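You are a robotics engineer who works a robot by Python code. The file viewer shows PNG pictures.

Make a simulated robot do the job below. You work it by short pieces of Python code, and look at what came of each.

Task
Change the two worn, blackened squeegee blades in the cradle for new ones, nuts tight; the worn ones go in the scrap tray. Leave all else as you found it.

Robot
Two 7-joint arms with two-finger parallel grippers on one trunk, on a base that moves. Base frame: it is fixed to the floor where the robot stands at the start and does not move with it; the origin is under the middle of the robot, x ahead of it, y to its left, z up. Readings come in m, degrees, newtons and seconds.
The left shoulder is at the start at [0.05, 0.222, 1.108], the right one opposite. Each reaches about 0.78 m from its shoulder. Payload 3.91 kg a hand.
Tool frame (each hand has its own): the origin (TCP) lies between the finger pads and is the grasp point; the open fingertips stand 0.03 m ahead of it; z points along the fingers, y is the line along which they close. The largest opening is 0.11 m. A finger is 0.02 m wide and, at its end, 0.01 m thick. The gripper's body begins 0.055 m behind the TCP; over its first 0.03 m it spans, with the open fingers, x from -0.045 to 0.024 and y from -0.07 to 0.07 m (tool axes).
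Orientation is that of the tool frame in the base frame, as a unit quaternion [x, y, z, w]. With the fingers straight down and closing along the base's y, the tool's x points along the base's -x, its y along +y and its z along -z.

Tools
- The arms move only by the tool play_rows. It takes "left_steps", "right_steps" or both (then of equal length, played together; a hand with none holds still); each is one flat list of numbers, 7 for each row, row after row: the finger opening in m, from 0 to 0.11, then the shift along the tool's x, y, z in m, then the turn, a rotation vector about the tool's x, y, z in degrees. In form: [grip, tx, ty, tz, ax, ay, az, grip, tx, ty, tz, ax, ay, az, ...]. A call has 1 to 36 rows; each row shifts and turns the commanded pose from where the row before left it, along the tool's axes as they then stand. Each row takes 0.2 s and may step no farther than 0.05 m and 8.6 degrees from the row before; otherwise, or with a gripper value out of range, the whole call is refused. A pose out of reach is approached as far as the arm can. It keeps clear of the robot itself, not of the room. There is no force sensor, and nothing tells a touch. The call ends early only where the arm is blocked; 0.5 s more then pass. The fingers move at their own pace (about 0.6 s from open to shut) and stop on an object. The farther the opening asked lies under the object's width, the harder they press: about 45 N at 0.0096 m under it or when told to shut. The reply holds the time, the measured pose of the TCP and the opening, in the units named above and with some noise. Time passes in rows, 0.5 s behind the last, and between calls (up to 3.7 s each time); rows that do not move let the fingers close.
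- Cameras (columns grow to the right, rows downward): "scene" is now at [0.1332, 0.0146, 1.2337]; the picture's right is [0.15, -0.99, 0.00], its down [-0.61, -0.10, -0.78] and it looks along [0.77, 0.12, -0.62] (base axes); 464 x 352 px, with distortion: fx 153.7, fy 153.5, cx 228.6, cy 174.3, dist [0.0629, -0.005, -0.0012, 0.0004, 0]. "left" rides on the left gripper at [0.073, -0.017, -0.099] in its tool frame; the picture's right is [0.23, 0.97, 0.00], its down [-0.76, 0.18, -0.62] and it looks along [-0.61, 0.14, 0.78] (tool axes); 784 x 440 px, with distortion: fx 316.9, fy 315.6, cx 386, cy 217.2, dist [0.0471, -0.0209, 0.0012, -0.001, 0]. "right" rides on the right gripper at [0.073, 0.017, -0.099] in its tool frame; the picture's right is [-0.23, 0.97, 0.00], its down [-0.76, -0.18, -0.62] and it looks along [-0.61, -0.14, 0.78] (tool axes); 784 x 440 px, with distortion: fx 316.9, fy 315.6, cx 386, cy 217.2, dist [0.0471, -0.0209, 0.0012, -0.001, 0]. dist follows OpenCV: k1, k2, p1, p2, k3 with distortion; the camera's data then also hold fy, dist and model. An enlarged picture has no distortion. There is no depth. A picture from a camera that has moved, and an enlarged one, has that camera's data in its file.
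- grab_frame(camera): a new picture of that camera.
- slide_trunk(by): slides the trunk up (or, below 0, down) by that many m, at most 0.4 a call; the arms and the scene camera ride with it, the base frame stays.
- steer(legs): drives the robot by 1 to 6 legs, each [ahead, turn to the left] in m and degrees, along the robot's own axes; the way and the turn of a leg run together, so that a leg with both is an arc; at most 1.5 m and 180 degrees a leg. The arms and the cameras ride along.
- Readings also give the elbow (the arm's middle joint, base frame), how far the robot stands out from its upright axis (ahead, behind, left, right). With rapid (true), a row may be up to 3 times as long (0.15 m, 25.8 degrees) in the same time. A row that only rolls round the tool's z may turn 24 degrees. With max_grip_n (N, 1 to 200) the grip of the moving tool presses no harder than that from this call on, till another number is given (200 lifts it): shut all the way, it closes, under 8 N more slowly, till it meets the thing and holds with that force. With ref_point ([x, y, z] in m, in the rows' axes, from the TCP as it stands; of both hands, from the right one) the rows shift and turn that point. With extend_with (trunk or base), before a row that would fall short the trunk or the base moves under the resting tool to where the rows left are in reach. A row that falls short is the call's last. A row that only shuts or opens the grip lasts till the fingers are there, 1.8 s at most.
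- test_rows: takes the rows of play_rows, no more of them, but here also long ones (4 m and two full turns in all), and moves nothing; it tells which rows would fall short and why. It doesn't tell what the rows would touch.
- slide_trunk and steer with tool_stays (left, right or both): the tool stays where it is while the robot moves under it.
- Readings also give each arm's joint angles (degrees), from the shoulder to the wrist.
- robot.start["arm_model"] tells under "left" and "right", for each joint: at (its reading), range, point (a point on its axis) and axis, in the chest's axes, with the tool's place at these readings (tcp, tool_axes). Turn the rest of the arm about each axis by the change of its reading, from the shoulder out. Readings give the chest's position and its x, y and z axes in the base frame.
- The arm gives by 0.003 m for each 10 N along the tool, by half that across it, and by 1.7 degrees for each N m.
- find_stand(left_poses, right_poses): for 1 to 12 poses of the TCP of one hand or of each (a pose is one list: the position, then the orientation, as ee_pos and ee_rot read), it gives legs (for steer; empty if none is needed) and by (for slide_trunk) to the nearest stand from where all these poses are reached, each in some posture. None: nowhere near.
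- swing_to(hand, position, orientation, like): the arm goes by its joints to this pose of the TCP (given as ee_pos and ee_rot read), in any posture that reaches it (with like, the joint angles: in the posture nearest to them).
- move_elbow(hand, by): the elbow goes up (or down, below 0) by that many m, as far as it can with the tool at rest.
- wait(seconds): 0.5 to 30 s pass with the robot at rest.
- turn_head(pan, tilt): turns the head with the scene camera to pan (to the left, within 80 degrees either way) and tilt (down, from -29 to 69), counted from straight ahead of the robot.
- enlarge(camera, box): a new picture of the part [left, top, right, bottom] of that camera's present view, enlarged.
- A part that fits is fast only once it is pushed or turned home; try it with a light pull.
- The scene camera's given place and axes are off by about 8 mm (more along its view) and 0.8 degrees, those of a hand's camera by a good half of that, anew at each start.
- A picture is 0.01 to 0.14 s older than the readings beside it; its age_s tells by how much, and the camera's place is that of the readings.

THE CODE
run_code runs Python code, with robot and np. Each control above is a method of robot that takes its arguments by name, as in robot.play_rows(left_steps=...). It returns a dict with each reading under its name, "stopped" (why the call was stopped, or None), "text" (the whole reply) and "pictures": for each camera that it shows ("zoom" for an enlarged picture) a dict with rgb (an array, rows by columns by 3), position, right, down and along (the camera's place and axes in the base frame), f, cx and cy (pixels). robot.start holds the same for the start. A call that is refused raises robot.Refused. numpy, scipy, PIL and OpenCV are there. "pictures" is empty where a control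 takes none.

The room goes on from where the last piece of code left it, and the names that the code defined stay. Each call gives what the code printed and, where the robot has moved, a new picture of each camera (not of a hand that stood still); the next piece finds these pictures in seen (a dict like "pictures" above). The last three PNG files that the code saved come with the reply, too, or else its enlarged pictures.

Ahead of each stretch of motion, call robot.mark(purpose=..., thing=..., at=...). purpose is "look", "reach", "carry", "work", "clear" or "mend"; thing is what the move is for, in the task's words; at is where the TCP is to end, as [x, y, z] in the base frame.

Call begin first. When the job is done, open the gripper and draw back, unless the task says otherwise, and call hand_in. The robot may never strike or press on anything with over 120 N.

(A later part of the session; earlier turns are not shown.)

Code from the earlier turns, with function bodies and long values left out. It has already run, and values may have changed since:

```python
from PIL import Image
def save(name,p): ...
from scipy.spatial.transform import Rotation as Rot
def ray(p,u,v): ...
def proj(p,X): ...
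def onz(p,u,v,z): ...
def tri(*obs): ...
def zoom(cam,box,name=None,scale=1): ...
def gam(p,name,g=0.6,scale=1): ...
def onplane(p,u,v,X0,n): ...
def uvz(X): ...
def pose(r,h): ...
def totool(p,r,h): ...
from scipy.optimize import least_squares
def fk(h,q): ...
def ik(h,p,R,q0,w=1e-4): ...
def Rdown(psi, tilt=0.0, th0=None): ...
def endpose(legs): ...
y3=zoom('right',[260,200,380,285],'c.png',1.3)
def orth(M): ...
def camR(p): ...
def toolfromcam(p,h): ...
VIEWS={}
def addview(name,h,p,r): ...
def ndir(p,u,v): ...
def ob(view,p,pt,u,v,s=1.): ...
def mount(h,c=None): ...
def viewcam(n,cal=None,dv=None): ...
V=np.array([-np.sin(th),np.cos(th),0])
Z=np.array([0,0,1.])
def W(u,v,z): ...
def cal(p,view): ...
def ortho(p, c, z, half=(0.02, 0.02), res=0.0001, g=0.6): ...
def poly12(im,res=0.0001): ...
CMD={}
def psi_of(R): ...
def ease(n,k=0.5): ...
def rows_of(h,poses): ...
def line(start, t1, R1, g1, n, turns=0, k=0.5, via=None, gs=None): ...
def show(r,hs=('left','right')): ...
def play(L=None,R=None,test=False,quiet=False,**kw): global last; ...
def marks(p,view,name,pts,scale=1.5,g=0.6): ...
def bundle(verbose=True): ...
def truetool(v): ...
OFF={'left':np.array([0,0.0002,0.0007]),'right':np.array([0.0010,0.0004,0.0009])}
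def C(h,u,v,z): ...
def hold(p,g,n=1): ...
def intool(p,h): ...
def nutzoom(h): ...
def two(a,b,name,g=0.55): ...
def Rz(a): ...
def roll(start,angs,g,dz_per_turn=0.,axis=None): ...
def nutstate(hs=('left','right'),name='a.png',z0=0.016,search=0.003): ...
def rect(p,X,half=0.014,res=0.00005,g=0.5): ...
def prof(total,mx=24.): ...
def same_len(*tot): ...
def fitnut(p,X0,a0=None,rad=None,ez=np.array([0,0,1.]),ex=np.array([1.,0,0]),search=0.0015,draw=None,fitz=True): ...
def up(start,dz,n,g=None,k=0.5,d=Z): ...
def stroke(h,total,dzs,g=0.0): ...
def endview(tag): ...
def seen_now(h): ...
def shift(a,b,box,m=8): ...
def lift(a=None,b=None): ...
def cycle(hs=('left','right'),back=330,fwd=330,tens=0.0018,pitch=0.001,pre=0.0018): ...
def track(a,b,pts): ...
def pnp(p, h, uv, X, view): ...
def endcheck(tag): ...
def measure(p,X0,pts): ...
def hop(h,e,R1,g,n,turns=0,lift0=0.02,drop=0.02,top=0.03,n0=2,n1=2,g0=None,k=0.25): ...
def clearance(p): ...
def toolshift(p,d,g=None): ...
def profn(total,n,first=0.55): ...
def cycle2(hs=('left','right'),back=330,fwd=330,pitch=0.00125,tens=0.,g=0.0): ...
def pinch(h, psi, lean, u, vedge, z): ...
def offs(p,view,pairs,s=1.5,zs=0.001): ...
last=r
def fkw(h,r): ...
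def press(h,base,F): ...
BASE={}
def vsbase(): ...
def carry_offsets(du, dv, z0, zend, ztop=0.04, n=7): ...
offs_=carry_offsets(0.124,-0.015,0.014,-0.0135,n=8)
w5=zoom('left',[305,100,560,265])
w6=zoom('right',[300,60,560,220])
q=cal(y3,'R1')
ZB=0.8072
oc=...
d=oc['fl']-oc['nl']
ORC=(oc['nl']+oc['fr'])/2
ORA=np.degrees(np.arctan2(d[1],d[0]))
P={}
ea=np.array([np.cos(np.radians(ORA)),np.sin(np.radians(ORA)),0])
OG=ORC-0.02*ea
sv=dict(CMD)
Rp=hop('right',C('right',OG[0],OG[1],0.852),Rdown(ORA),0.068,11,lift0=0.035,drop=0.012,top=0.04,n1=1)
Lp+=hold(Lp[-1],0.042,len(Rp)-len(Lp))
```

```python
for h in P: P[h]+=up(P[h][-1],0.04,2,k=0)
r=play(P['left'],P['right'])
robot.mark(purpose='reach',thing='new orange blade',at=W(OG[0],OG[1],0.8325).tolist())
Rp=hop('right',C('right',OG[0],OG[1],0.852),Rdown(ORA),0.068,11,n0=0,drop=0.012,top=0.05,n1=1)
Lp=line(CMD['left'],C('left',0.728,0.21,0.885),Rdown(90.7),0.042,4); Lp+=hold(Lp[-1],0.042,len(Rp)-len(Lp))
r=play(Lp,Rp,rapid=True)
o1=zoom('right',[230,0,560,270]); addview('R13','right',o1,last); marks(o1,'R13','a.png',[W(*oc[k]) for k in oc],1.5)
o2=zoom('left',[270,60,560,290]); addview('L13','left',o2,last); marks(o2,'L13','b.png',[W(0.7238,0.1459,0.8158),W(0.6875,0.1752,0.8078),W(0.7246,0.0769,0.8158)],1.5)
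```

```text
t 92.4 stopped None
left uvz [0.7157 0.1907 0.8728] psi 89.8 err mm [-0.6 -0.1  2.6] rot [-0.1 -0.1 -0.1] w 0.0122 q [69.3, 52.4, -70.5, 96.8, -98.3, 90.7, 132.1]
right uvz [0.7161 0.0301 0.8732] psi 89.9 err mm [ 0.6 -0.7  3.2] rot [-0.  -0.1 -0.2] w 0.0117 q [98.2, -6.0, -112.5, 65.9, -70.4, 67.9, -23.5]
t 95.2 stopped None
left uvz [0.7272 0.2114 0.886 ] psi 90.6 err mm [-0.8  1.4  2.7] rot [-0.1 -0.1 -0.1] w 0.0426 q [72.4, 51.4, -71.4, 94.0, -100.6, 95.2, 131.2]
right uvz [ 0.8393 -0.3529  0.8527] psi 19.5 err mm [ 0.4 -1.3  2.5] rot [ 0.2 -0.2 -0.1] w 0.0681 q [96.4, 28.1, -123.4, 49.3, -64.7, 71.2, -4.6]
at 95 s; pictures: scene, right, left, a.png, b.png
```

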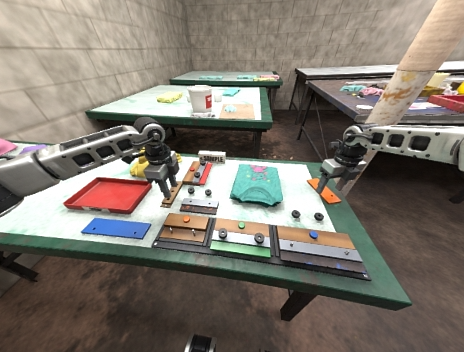

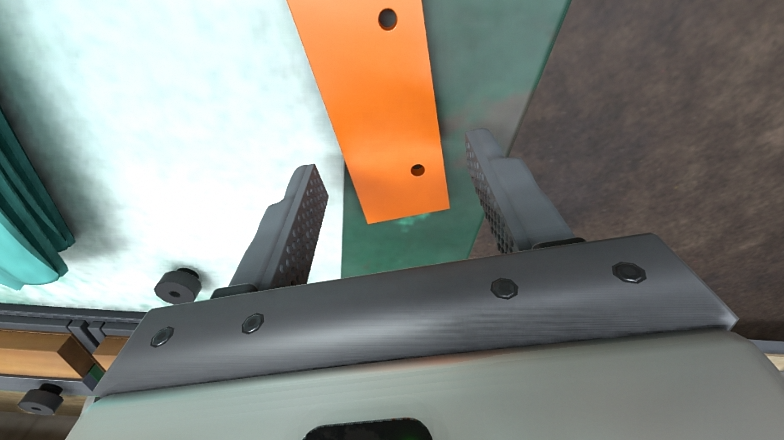

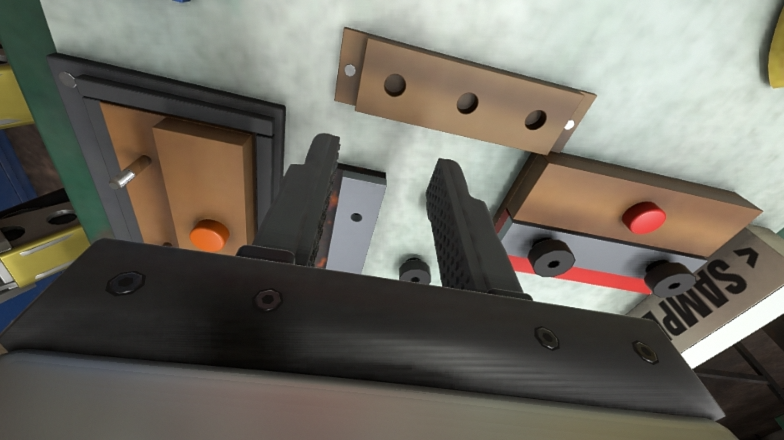

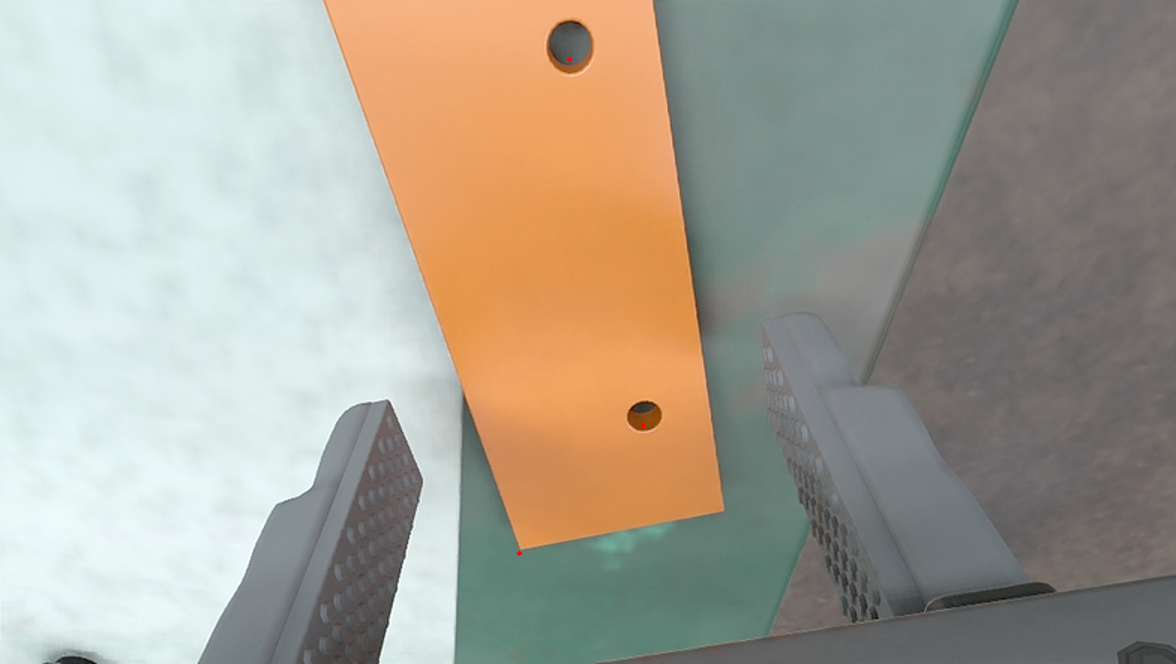

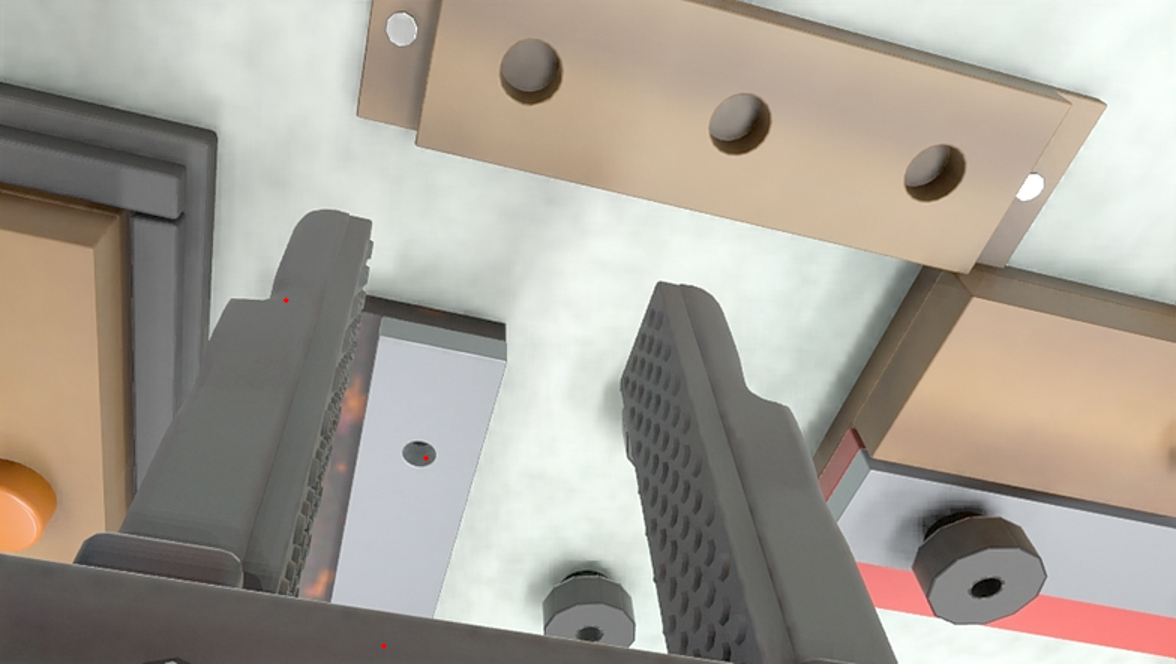

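```python
def fitplate(p,h,pairs,s=1.5,tilt=0.3,x0=(0,0,0.04,0)):
    # rigid plate pose in the tool frame from points (a,b) of its top face
    q=intool(p,h); A=np.array([np.r_[a,0][:3] for a,_ in pairs],float); uv=(np.array([b for _,b in pairs])+0.5)/s-0.5
    def X(x): return Rot.from_rotvec(np.radians(x[[4,5,3]])).apply(A)+x[:3]*1e-3
    o=least_squares(lambda x:np.r_[(proj(q,X(x))-uv).ravel(),x[4:]/tilt],np.r_[np.array(x0[:3])*1e3,x0[3],0,0])
    print('plate origin mm',o.x[:3].round(2),'yaw',o.x[3].round(2),'tilt',o.x[4:].round(2),'resid',np.abs(o.fun).max().round(1)); return o.x
x=fitplate(o1,'right',[((0.035,0.011),(570,46)),((-0.035,0.011),(644,416)),((-0.0645,-0.0247),(521,550)),((-0.0645,0.0247),(723,510))])
qq=intool(o1,'right')
for uv in [(570,46),(644,416),(521,550),(723,510),(324,0),(654,0)]: print(onplane(qq,uv[0]/1.5,uv[1]/1.5,[0,0,x[2]*1e-3],Z)*1e3)
```

```text
plate origin mm [20.87 -0.06 46.03] yaw -0.37 tilt [ 0.13 -0.02] resid 1.0
[55.8904 10.8129 46.0297]
[-14.0221  11.1444  46.0297]
[-44.4394 -24.3903  46.0297]
[-43.1904  25.034   46.0297]
[ 70.5073 -25.1103  46.0297]
[58.9158 24.8961 46.0297]
at 95 s; pictures: none, as the robot has not moved
```

```python
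c=CMD['right']; e=toolshift(c,[0.0008,0,0.021])
Rp=line(c,e[0],c[1]@Rz(-0.4),0.06,3); Rp+=hold(Rp[-1],0.0)
r=play(None,Rp)
o3=zoom('right',[230,0,560,270]); Image.fromarray(o3['rgb']).resize((1176,664),Image.BICUBIC).save('a.png')
```

```text
t 97.1 stopped None
right uvz [ 0.8396 -0.3519  0.8312] psi 20.1 err mm [-0.1 -0.5  2. ] rot [ 0.2 -0.2  0.1] w 0.0487 q [93.6, 27.2, -123.1, 47.4, -64.9, 69.5, -5.8]
at 97 s; pictures: scene, right, a.png
```

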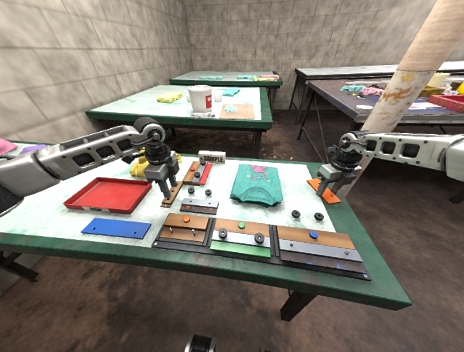

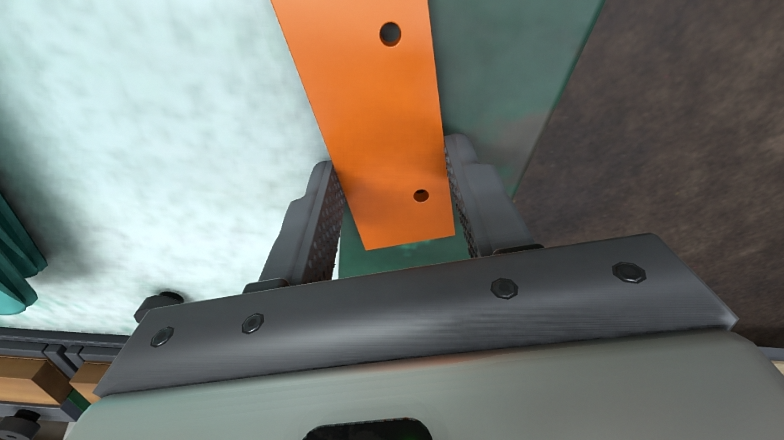

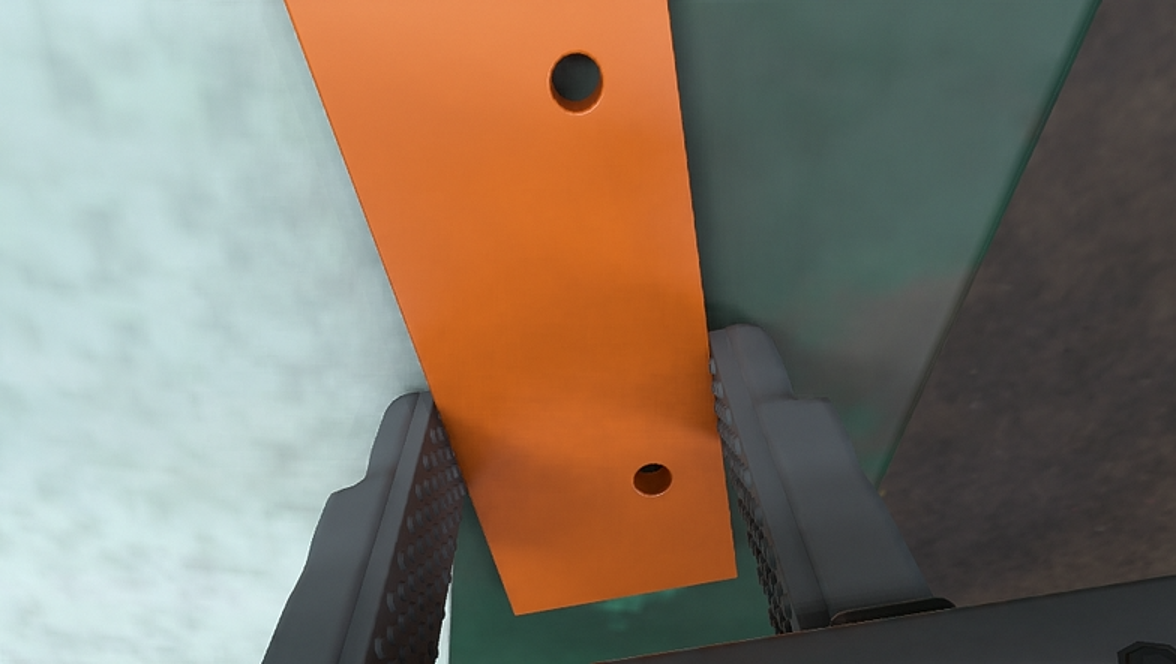

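```python
xo=fitplate(o3,'right',[((0.035,0.011),(576,82)),((-0.035,0.011),(653,480)),((-0.0645,-0.0247),(515,615)),((-0.0645,0.0247),(736,577))],x0=(0.02,0,0.025,0))
k1=zoom('left',[40,45,290,260]); marks(k1,'L13','a.png',[W(.5981,.1598,.843),W(.5981,.1598,.8143),W(.5983,.0899,.8143),W(0.6563,0.1894,0.8286),W(0.6145,0.1894,0.8286)],1.5)
k2=zoom('scene',[145,200,225,260]); VIEWS['S2']=('scene',k2['position'],camR(k2)); marks(k2,'S2','b.png',[W(.5981,.1598,.843),W(.5983,.0899,.843),W(0.6563,0.1894,0.8286),'G1','blkr'],2.5)
```

```text
plate origin mm [19.14  0.02 24.92] yaw 0.26 tilt [0.11 0.01] resid 0.6
at 97 s; pictures: a.png, b.png
```

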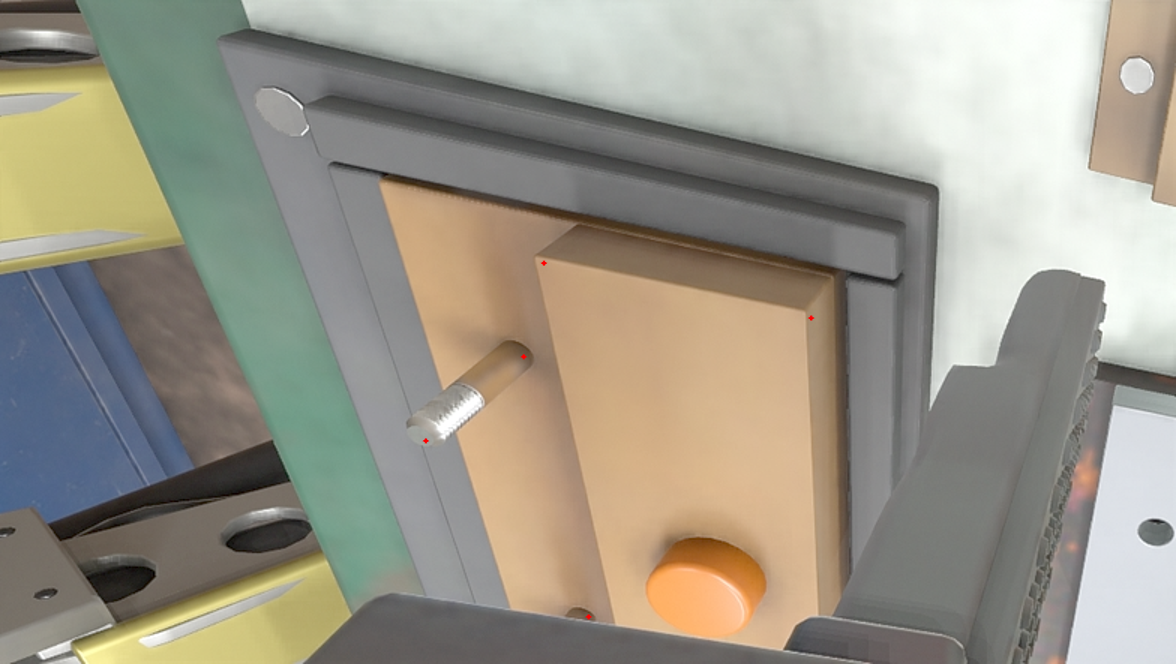

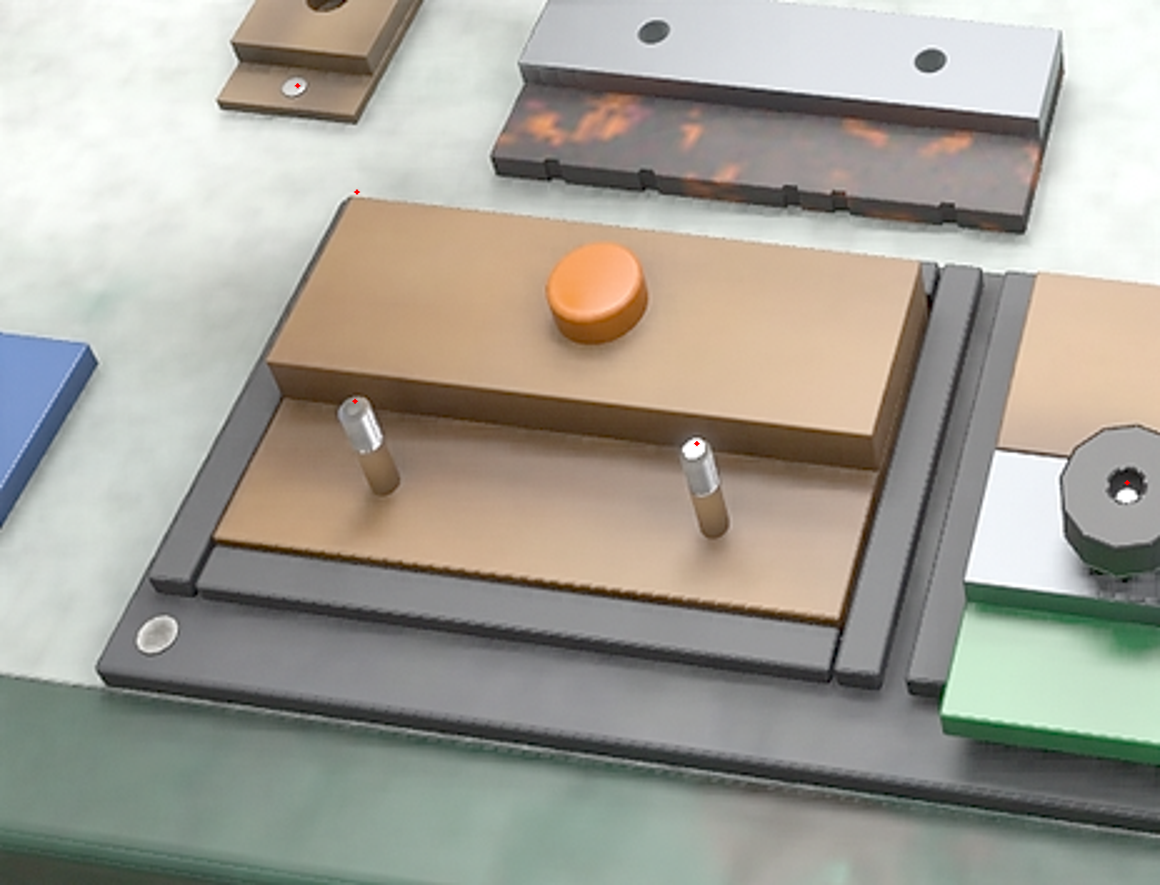

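```python
OFF['right']=np.array([-0.0003,-0.0014,0.0022])
e=C('right',0.5868,0.1061,0.8795)
robot.mark(purpose='carry',thing='new orange blade',at=W(0.5868,0.1061,0.8595).tolist())
Rp=hop('right',e,Rdown(90.5),0.0,14,lift0=0.03,drop=0.016,top=0.03,n1=2)
print([tuple((uvz(q[0])-[0,0,.033]).round(3).tolist()) for q in Rp])
play(None,Rp,test=True); r=play(None,Rp,rapid=True)
o4=zoom('right',[250,0,580,270]); addview('R14','right',o4,last)
Image.fromarray((255*(o4['rgb']/255.)**0.7).astype(np.uint8)).resize((1176,664),Image.BICUBIC).save('a.png')
k3=zoom('left',[40,45,290,260]); marks(k3,'L13','b.png',[],1.5)
```

```text
[(0.84, -0.351, 0.811), (0.84, -0.351, 0.826), (0.837, -0.347, 0.837), (0.83, -0.333, 0.847), (0.816, -0.308, 0.856), (0.796, -0.272, 0.864), (0.772, -0.228, 0.871), (0.744, -0.177, 0.876), (0.713, -0.122, 0.879), (0.683, -0.067, 0.88), (0.655, -0.016, 0.879), (0.631, 0.029, 0.877), (0.611, 0.064, 0.874), (0.597, 0.089, 0.87), (0.589, 0.103, 0.865), (0.587, 0.107, 0.86), (0.587, 0.107, 0.85), (0.587, 0.107, 0.844)]
every row is in reach
t 101.0 stopped None
right uvz [0.5864 0.1068 0.88  ] psi 90.7 err mm [-0.7 -0.7  2.7] rot [ 0.1 -0.2  0.2] w 0.0487 q [103.5, -19.5, -110.6, 76.9, -71.0, 69.1, -0.5]
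at 101 s; pictures: scene, right, a.png, b.png
```

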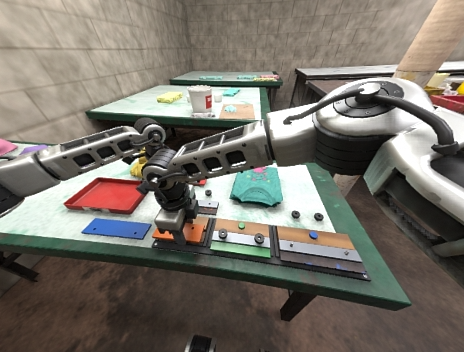

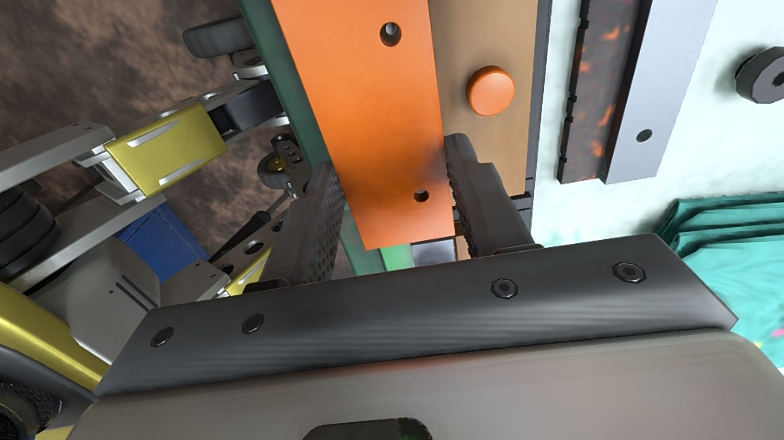

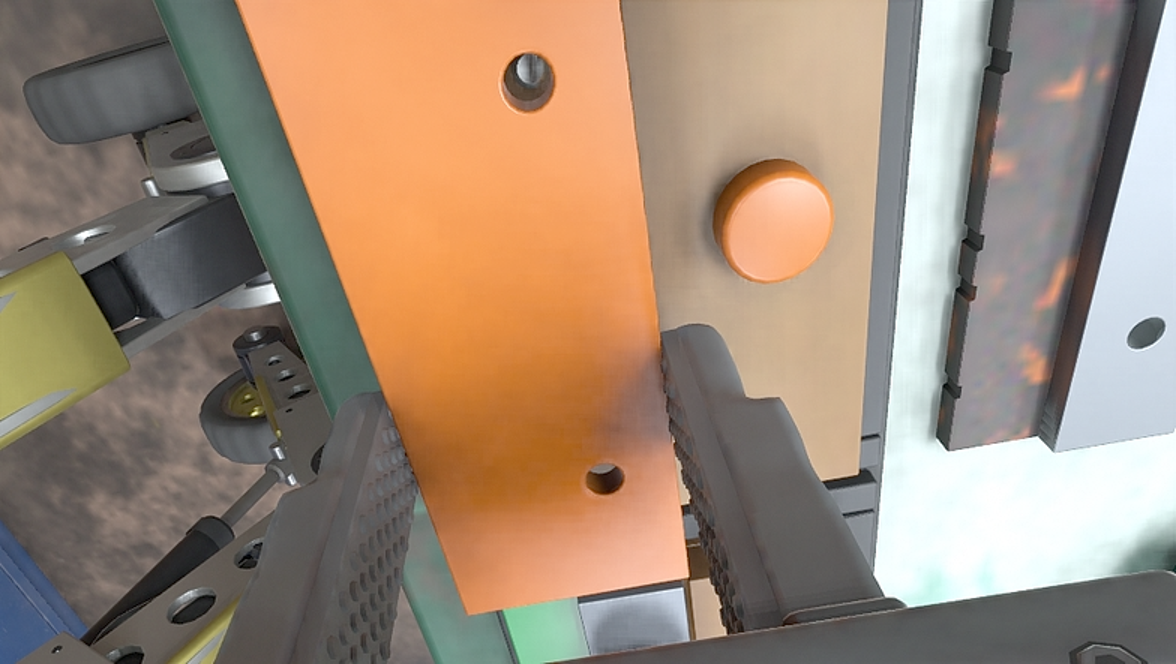

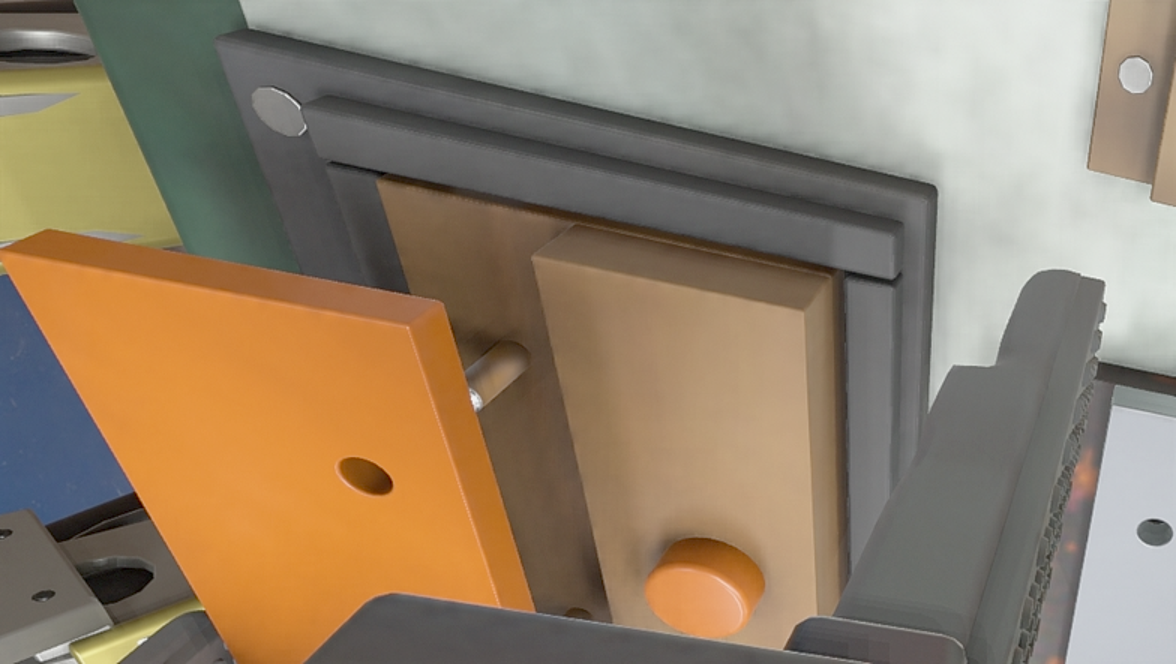

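```python
def tp(p,h,u,v,z,s=1.5): return onplane(intool(p,h),(u+.5)/s-.5,(v+.5)/s-.5,[0,0,z],Z)*1e3
zt=0.880
print('holes',tp(o4,'right',528,82,.0249),tp(o4,'right',605,479,.0249))
print('stud1',tp(o4,'right',529,68,zt-.8425))
a,b=tp(o4,'right',887,0,zt-.8286),tp(o4,'right',859,474,zt-.8286); print('wood rear',a,b,np.degrees(np.arctan2((a-b)[1],(a-b)[0])))
print('knob',tp(o4,'right',777,226,zt-.8355))
print('blade edge',tp(o4,'right',621,0,.0249),tp(o4,'right',688,578,.0249))
hz=zoom('right',[370,15,410,55]); gam(hz,'a.png',0.7); print(proj(intool(hz,'right'),[[.0541,.0112,.0375],[.0541,.0112,.0249]]))
```

```text
holes [54.086 11.218 24.9  ] [-15.667   11.0273  24.9   ]
stud1 [53.91   11.4321 37.5   ]
wood rear [48.1954 69.3037 51.4   ] [-46.4189  68.532   51.4   ] 0.4672642416312565
knob [18.5348 49.5494 44.5   ]
blade edge [60.6493 25.3679 24.9   ] [-45.3934  24.3596  24.9   ]
[[389.917  141.1548]
 [392.6705 209.4922]]
at 101 s; pictures: a.png
```

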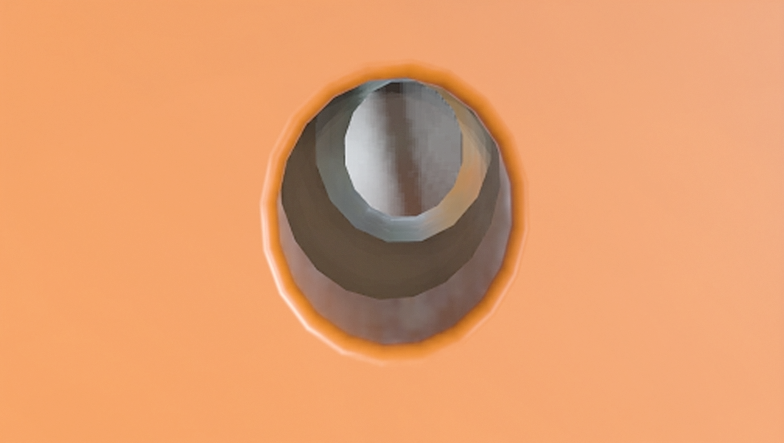

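```python
c=toolshift(CMD['right'],[-0.0002,0.0003,0])
Rp=[(c[0]-Z*d,c[1],0.0) for d in (0.003,0.006,0.009,0.013,0.018,0.0207)]
r=play(None,Rp)
o5=zoom('right',[250,0,580,270]); k4=zoom('left',[40,45,290,260]); two(o5,k4,'a.png',0.7)
```

```text
t 102.7 stopped None
right uvz [0.5862 0.1065 0.8596] psi 90.6 err mm [-1.2 -0.8  3. ] rot [-0.1 -0.6  0.1] w 0.0487 q [101.4, -20.4, -112.7, 76.3, -72.6, 67.3, 0.1]
at 103 s; pictures: scene, right, a.png
```

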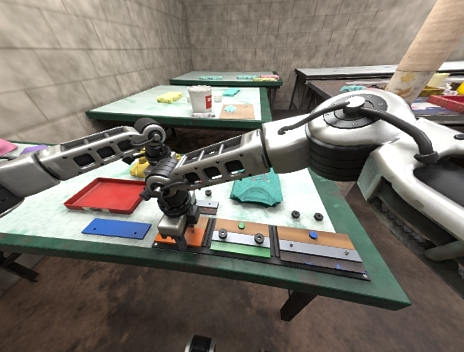

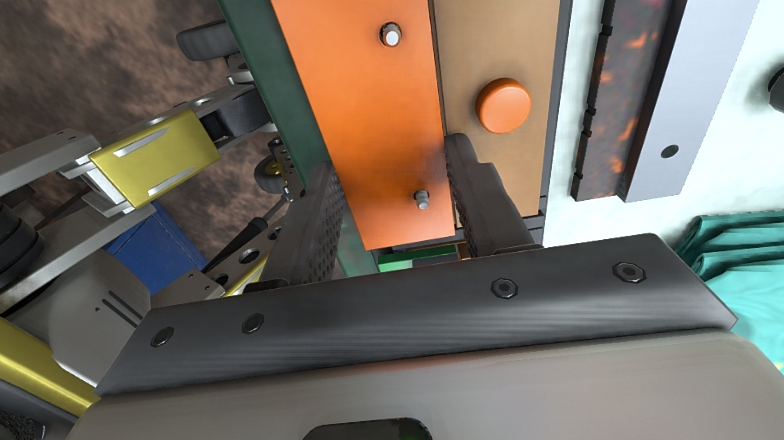

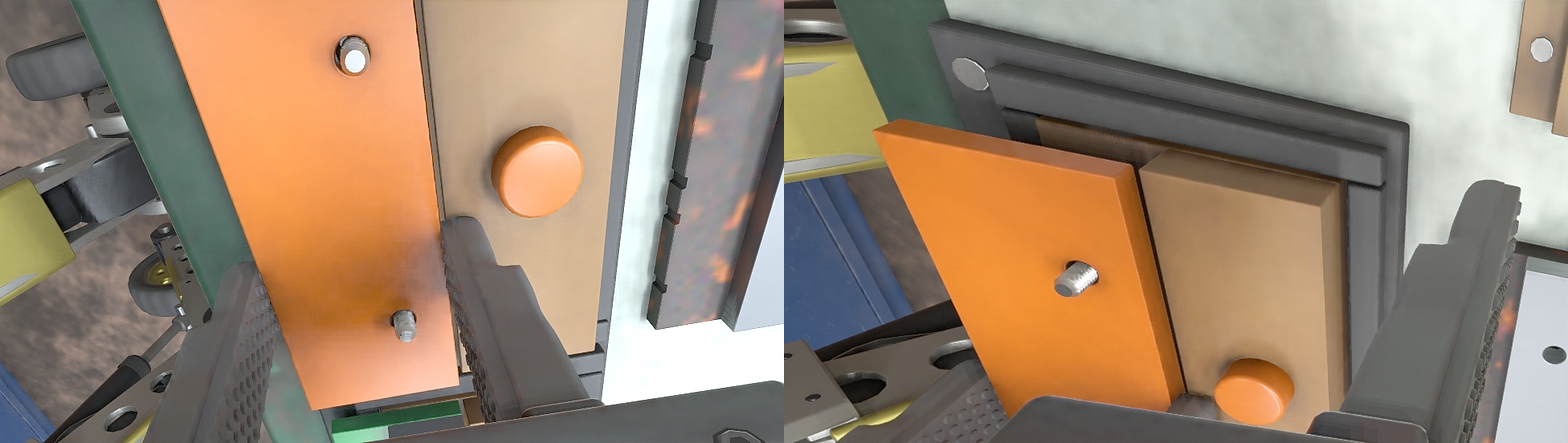

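```python
robot.mark(purpose='clear',thing='new orange blade',at=W(0.5868,0.1061,0.88).tolist())
r=play(None,hold(CMD['right'],0.056))
o5=zoom('right',[250,0,580,270]); k4=zoom('left',[40,45,290,260]); two(o5,k4,'a.png',0.7)
```

```text
t 103.2 stopped None
right uvz [0.5864 0.1066 0.8598] psi 90.7 err mm [-1.  -0.7  3.2] rot [-0.  -0.2  0.2] w 0.0559 q [101.2, -20.4, -112.7, 76.0, -72.3, 67.5, -0.2]
at 103 s; pictures: scene, right, a.png
```

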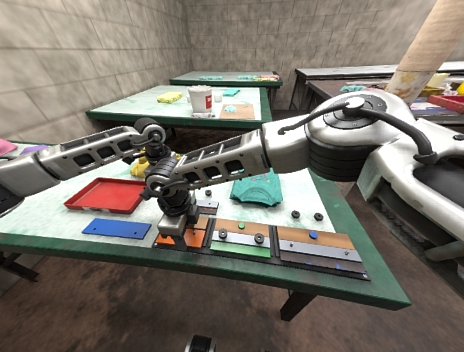

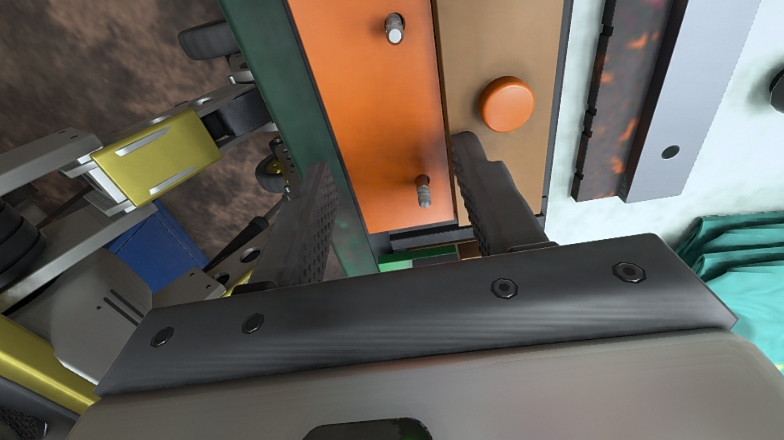

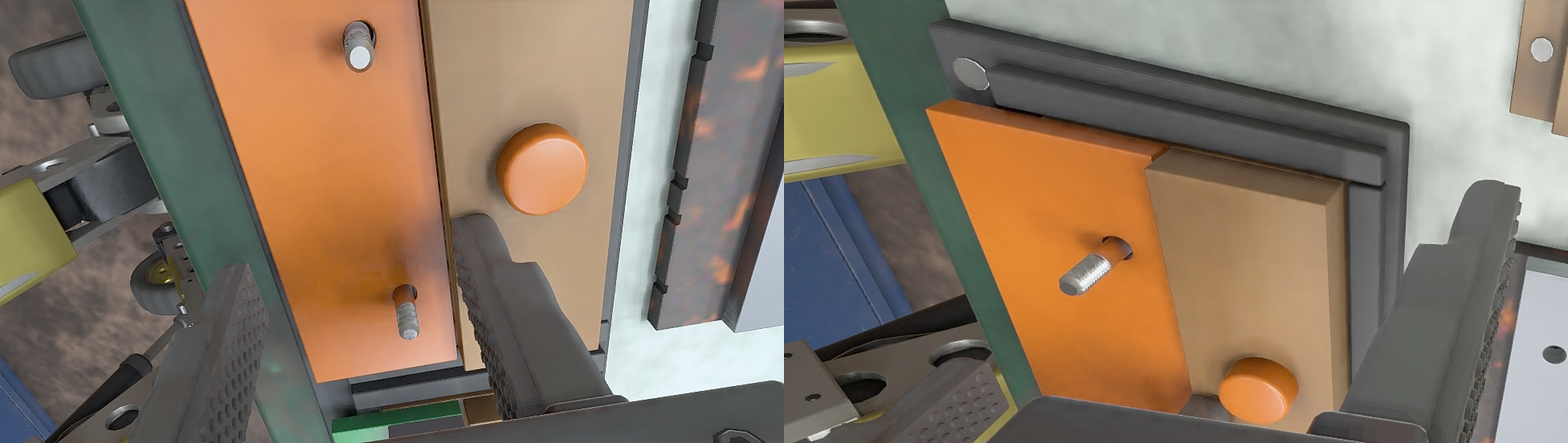

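```python
h1=uvz(onz(cal(o2,'L13'),419/1.5,453/1.5,0.8155)); h2=uvz(onz(cal(o4,'R14'),1146/1.5,333/1.5,0.8155)); print(h1,h2)
OFF['left']=np.array([-0.0005,0.0005,0.0021])
cm=(h1+h2)/2
robot.mark(purpose='reach',thing='short clamp strip',at=W(cm[0],cm[1]-0.02,0.841).tolist())
trB,RrB=pinch('right',-90,5,0.592,-0.3397-0.003,0.8165); tlB,RlB=pinch('left',270,5,0.592,-0.1502+0.002,0.8165)
Rp=hop('right',trB+Z*0.05,RrB,0.012,13,turns=0,lift0=0.03,drop=0,top=0.02,n1=0)
tot=np.array(rows_of('right',Rp)).reshape(-1,7)[:,6].sum(); print(tot)
if tot<0: Rp=hop('right',trB+Z*0.05,RrB,0.012,13,turns=-1,lift0=0.03,drop=0,top=0.02,n1=0)
Lp=hold(CMD['left'],0.042,7)+line(CMD['left'],C('left',cm[0],cm[1]-0.02,0.855),Rdown(90.7),0.042,8,via=[C('left',cm[0],cm[1]-0.01,0.885)])
print(np.array(rows_of('right',Rp)).reshape(-1,7)[:,6].sum(),[round(np.linalg.norm(a[0]-b[0]),2) for a,b in zip(Lp,Rp)])
play(Lp,Rp,test=True); r=play(Lp,Rp,rapid=True)
c1=zoom('left',[230,0,560,270]); addview('L15','left',c1,last); Image.fromarray((255*(c1['rgb']/255.)**0.7).astype(np.uint8)).resize((1176,664),Image.BICUBIC).save('a.png')
```

```text
[0.7221 0.1466 0.8155] [0.7216 0.0763 0.8155]
-179.27295404049923
180.27168914410004 [np.float64(0.17), np.float64(0.17), np.float64(0.18), np.float64(0.19), np.float64(0.21), np.float64(0.24), np.float64(0.28), np.float64(0.32), np.float64(0.35), np.float64(0.38), np.float64(0.41), np.float64(0.43), np.float64(0.45), np.float64(0.46), np.float64(0.47)]
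every row is in reach
t 106.7 stopped None
left uvz [0.7197 0.0922 0.8564] psi 90.6 err mm [-2.6  1.2  3.5] rot [-0.1 -0.1 -0.1] w 0.0426 q [70.7, 35.3, -74.9, 93.6, -105.5, 94.4, 146.5]
right uvz [ 0.5933 -0.3541  0.8952] psi -90.1 err mm [ 1.  -0.2  1.9] rot [ 0.1 -0.2 -0.2] w 0.0122 q [113.7, 75.4, -121.4, 124.6, -86.6, 75.9, 136.7]
at 107 s; pictures: scene, right, left, a.png
```

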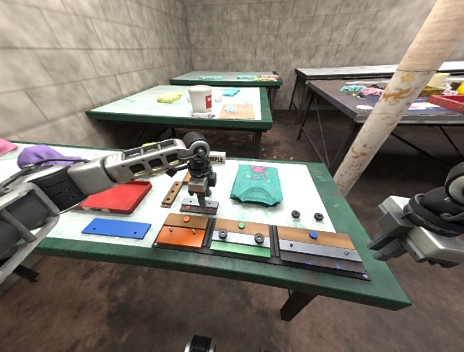

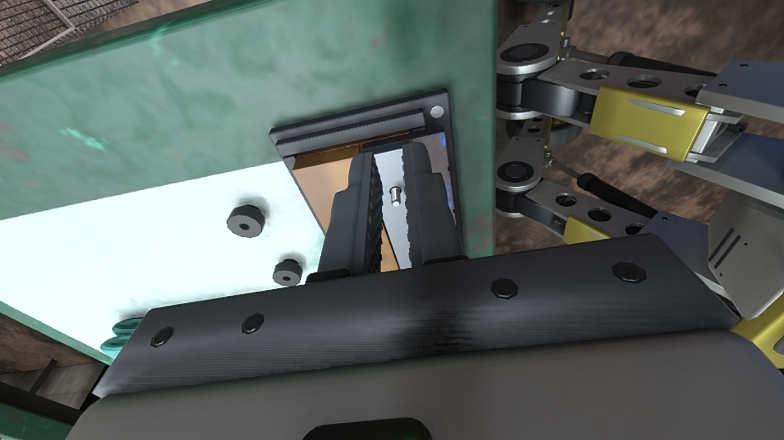

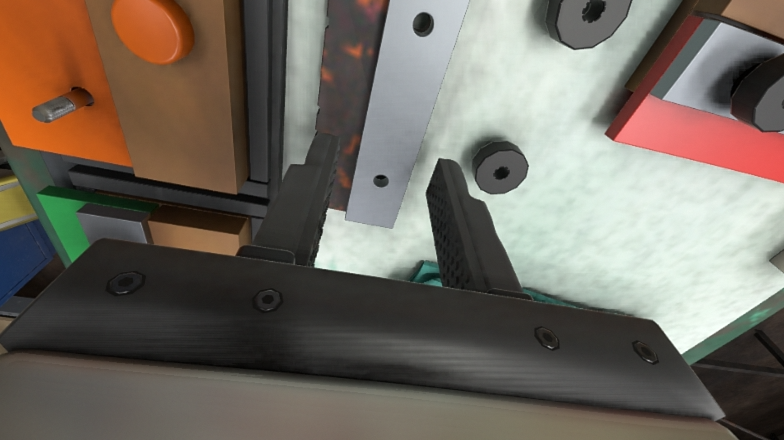

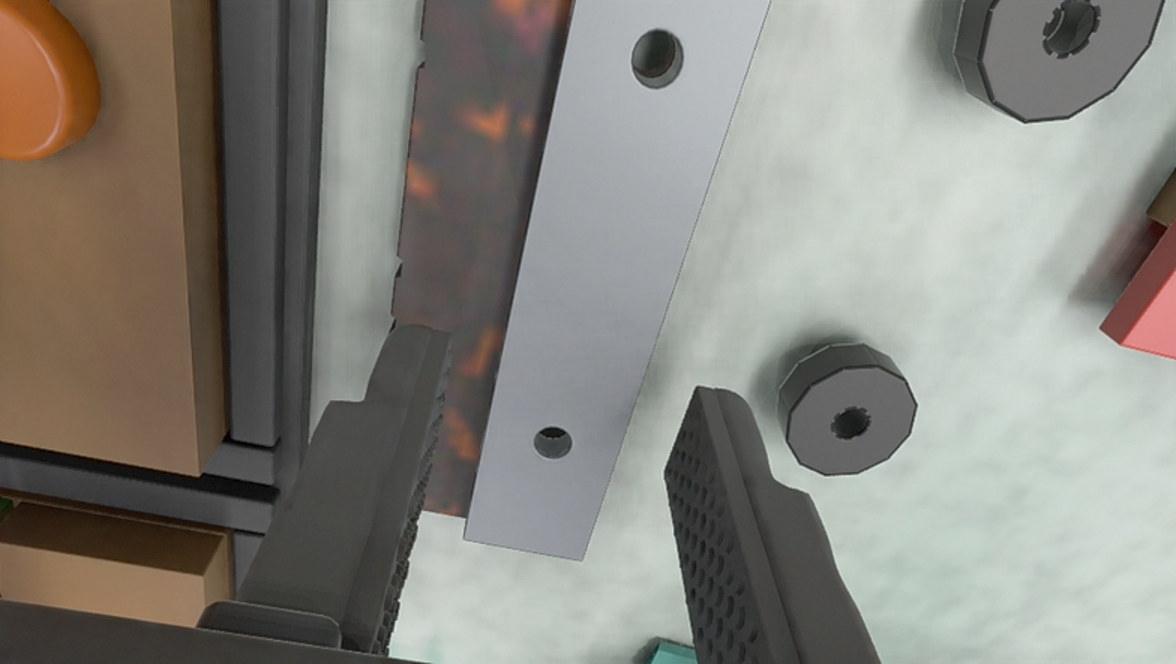

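```python
x=fitplate(c1,'left',[((0.035,0),(657,58)),((-0.035,0),(553,442)),((-0.0645,-0.0137),(464,540)),((-0.0645,0.0137),(583,561))],x0=(0.02,0,0.04,0))
c=CMD['left']; e=toolshift(c,[0,x[1]*1e-3,x[2]*1e-3-0.0255])
Lp=line(c,e[0],c[1]@Rz(x[3]),0.038,3); Lp+=hold(Lp[-1],0.0)
r=play(Lp,None)
c2=zoom('left',[230,0,560,270]); Image.fromarray((255*(c2['rgb']/255.)**0.7).astype(np.uint8)).resize((1176,664),Image.BICUBIC).save('a.png')
k5=zoom('scene',[145,200,225,260]); VIEWS['S3']=('scene',k5['position'],camR(k5)); marks(k5,'S3','b.png',[W(.5981,.1598,.8425),W(.5983,.0899,.8425),W(0.6563,0.1894,0.8286),'G1','blkr'],2.5)
```

```text
plate origin mm [20.34  1.25 41.2 ] yaw 0.49 tilt [ 0.01 -0.03] resid 0.6
t 108.2 stopped None
left uvz [0.7229 0.0909 0.841 ] psi 90.1 err mm [-0.7 -0.1  3.8] rot [-0.  -0.2 -0.1] w 0.0271 q [69.3, 34.9, -75.7, 92.2, -106.8, 92.5, 145.3]
at 108 s; pictures: scene, left, a.png, b.png
```

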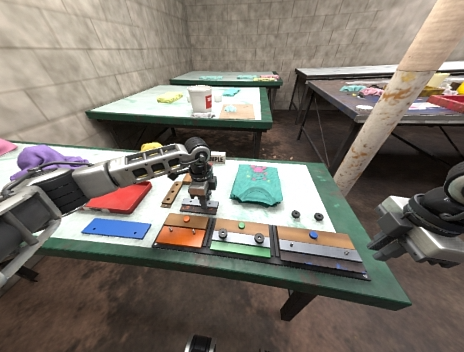

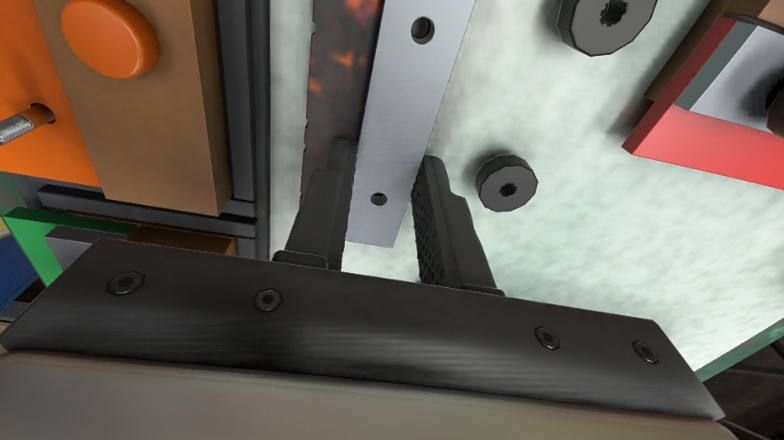

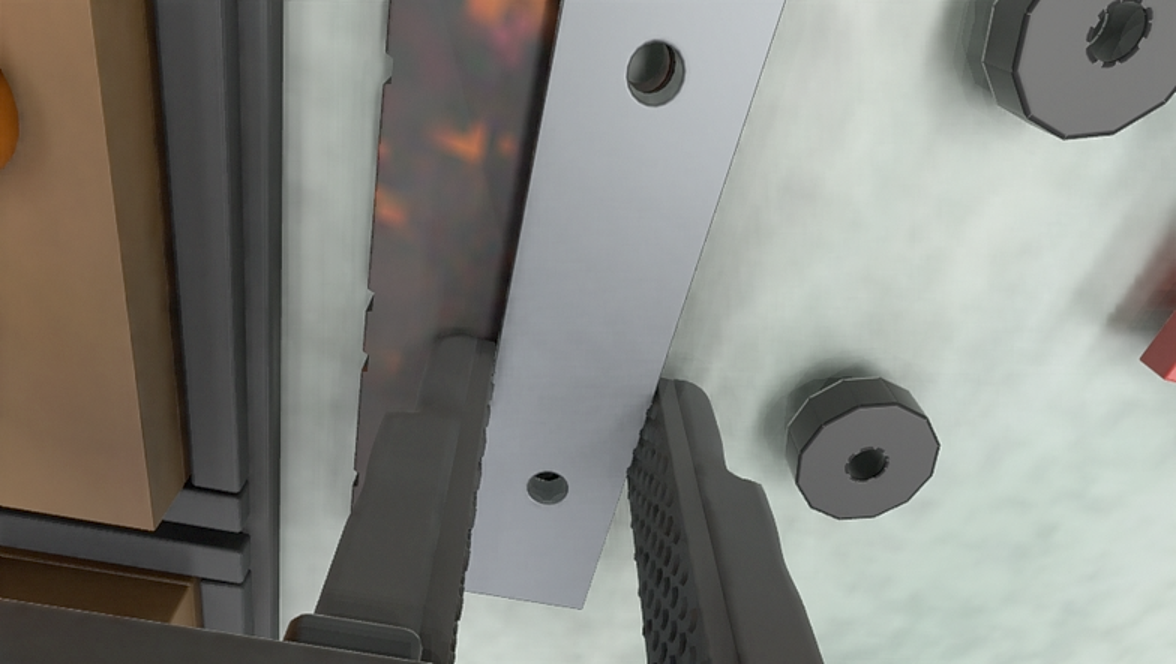

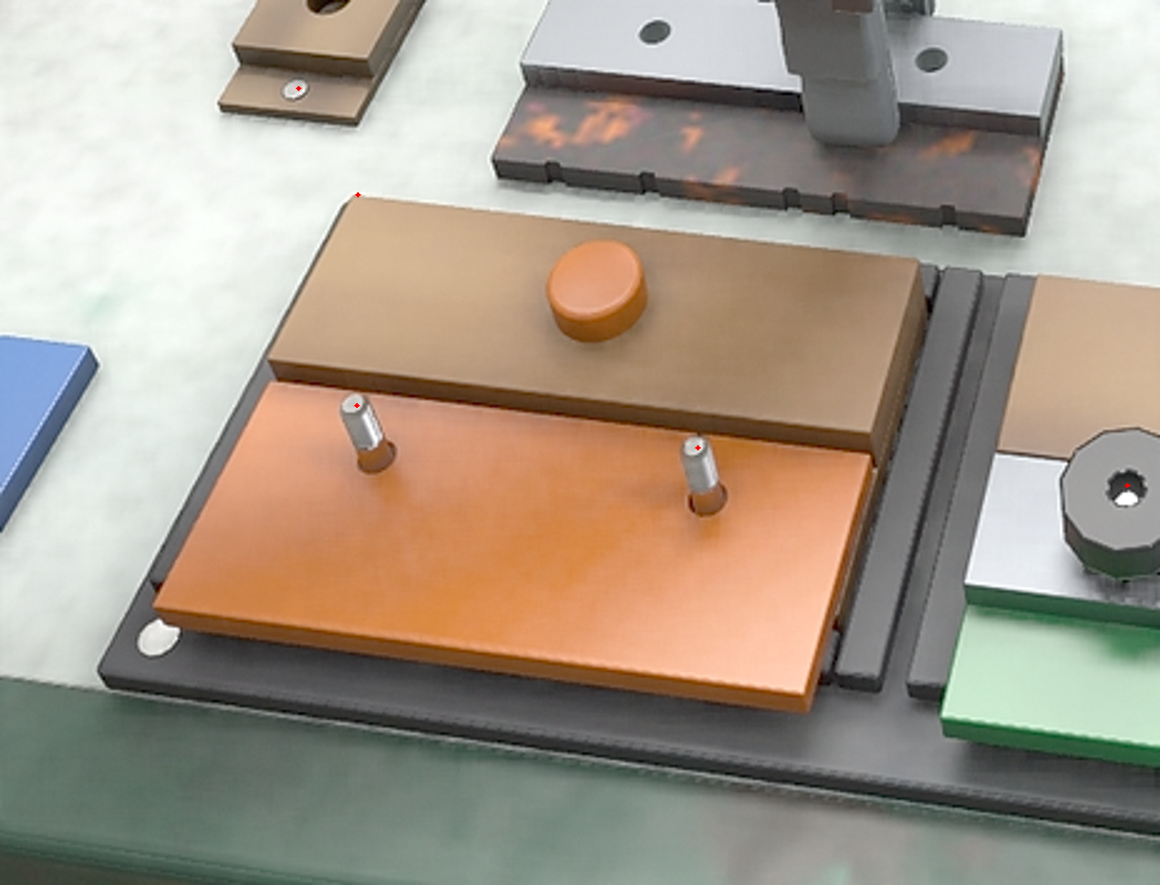

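```python
xc=fitplate(c2,'left',[((0.035,0),(656,72)),((-0.035,0),(547,488)),((-0.0645,-0.0137),(464,592)),((-0.0645,0.0137),(583,609))],x0=(0.02,0,0.025,0))
OFF['left']=np.array([-0.0006,0.0004,0.0026])
e=C('left',0.5989-xc[1]*1e-3,0.125-xc[0]*1e-3,0.8425+0.005+0.008+xc[2]*1e-3)
robot.mark(purpose='carry',thing='short clamp strip',at=W(0.5989,0.105,0.8595).tolist())
Lp=hop('left',e,Rdown(90.1+xc[3]),0.0,7,lift0=0.028,drop=0.008,top=0.012,n1=1)
print([tuple((uvz(q[0])-[0,0,.031]).round(3).tolist()) for q in Lp])
play(Lp,None,test=True); r=play(Lp,None)
c3=zoom('left',[230,0,560,270]); Image.fromarray((255*(c3['rgb']/255.)**0.7).astype(np.uint8)).resize((1176,664),Image.BICUBIC).save('a.png')
hz=zoom('left',[402,10,442,50]); gam(hz,'b.png',0.7)
```

```text
plate origin mm [20.41  0.18 24.92] yaw -0.8 tilt [ 0.06 -0.03] resid 3.7
[(0.724, 0.091, 0.82), (0.724, 0.091, 0.834), (0.719, 0.092, 0.845), (0.702, 0.093, 0.854), (0.676, 0.096, 0.86), (0.647, 0.099, 0.862), (0.621, 0.102, 0.861), (0.604, 0.104, 0.859), (0.599, 0.104, 0.855), (0.599, 0.104, 0.847)]
every row is in reach
t 110.7 stopped None
left uvz [0.5994 0.1067 0.8814] psi 89.4 err mm [0.1 2.5 3.6] rot [ 0.2 -0.   0.1] w 0.0271 q [68.4, 48.9, -73.5, 125.2, -101.6, 97.9, 163.1]
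at 111 s; pictures: scene, left, a.png, b.png
```

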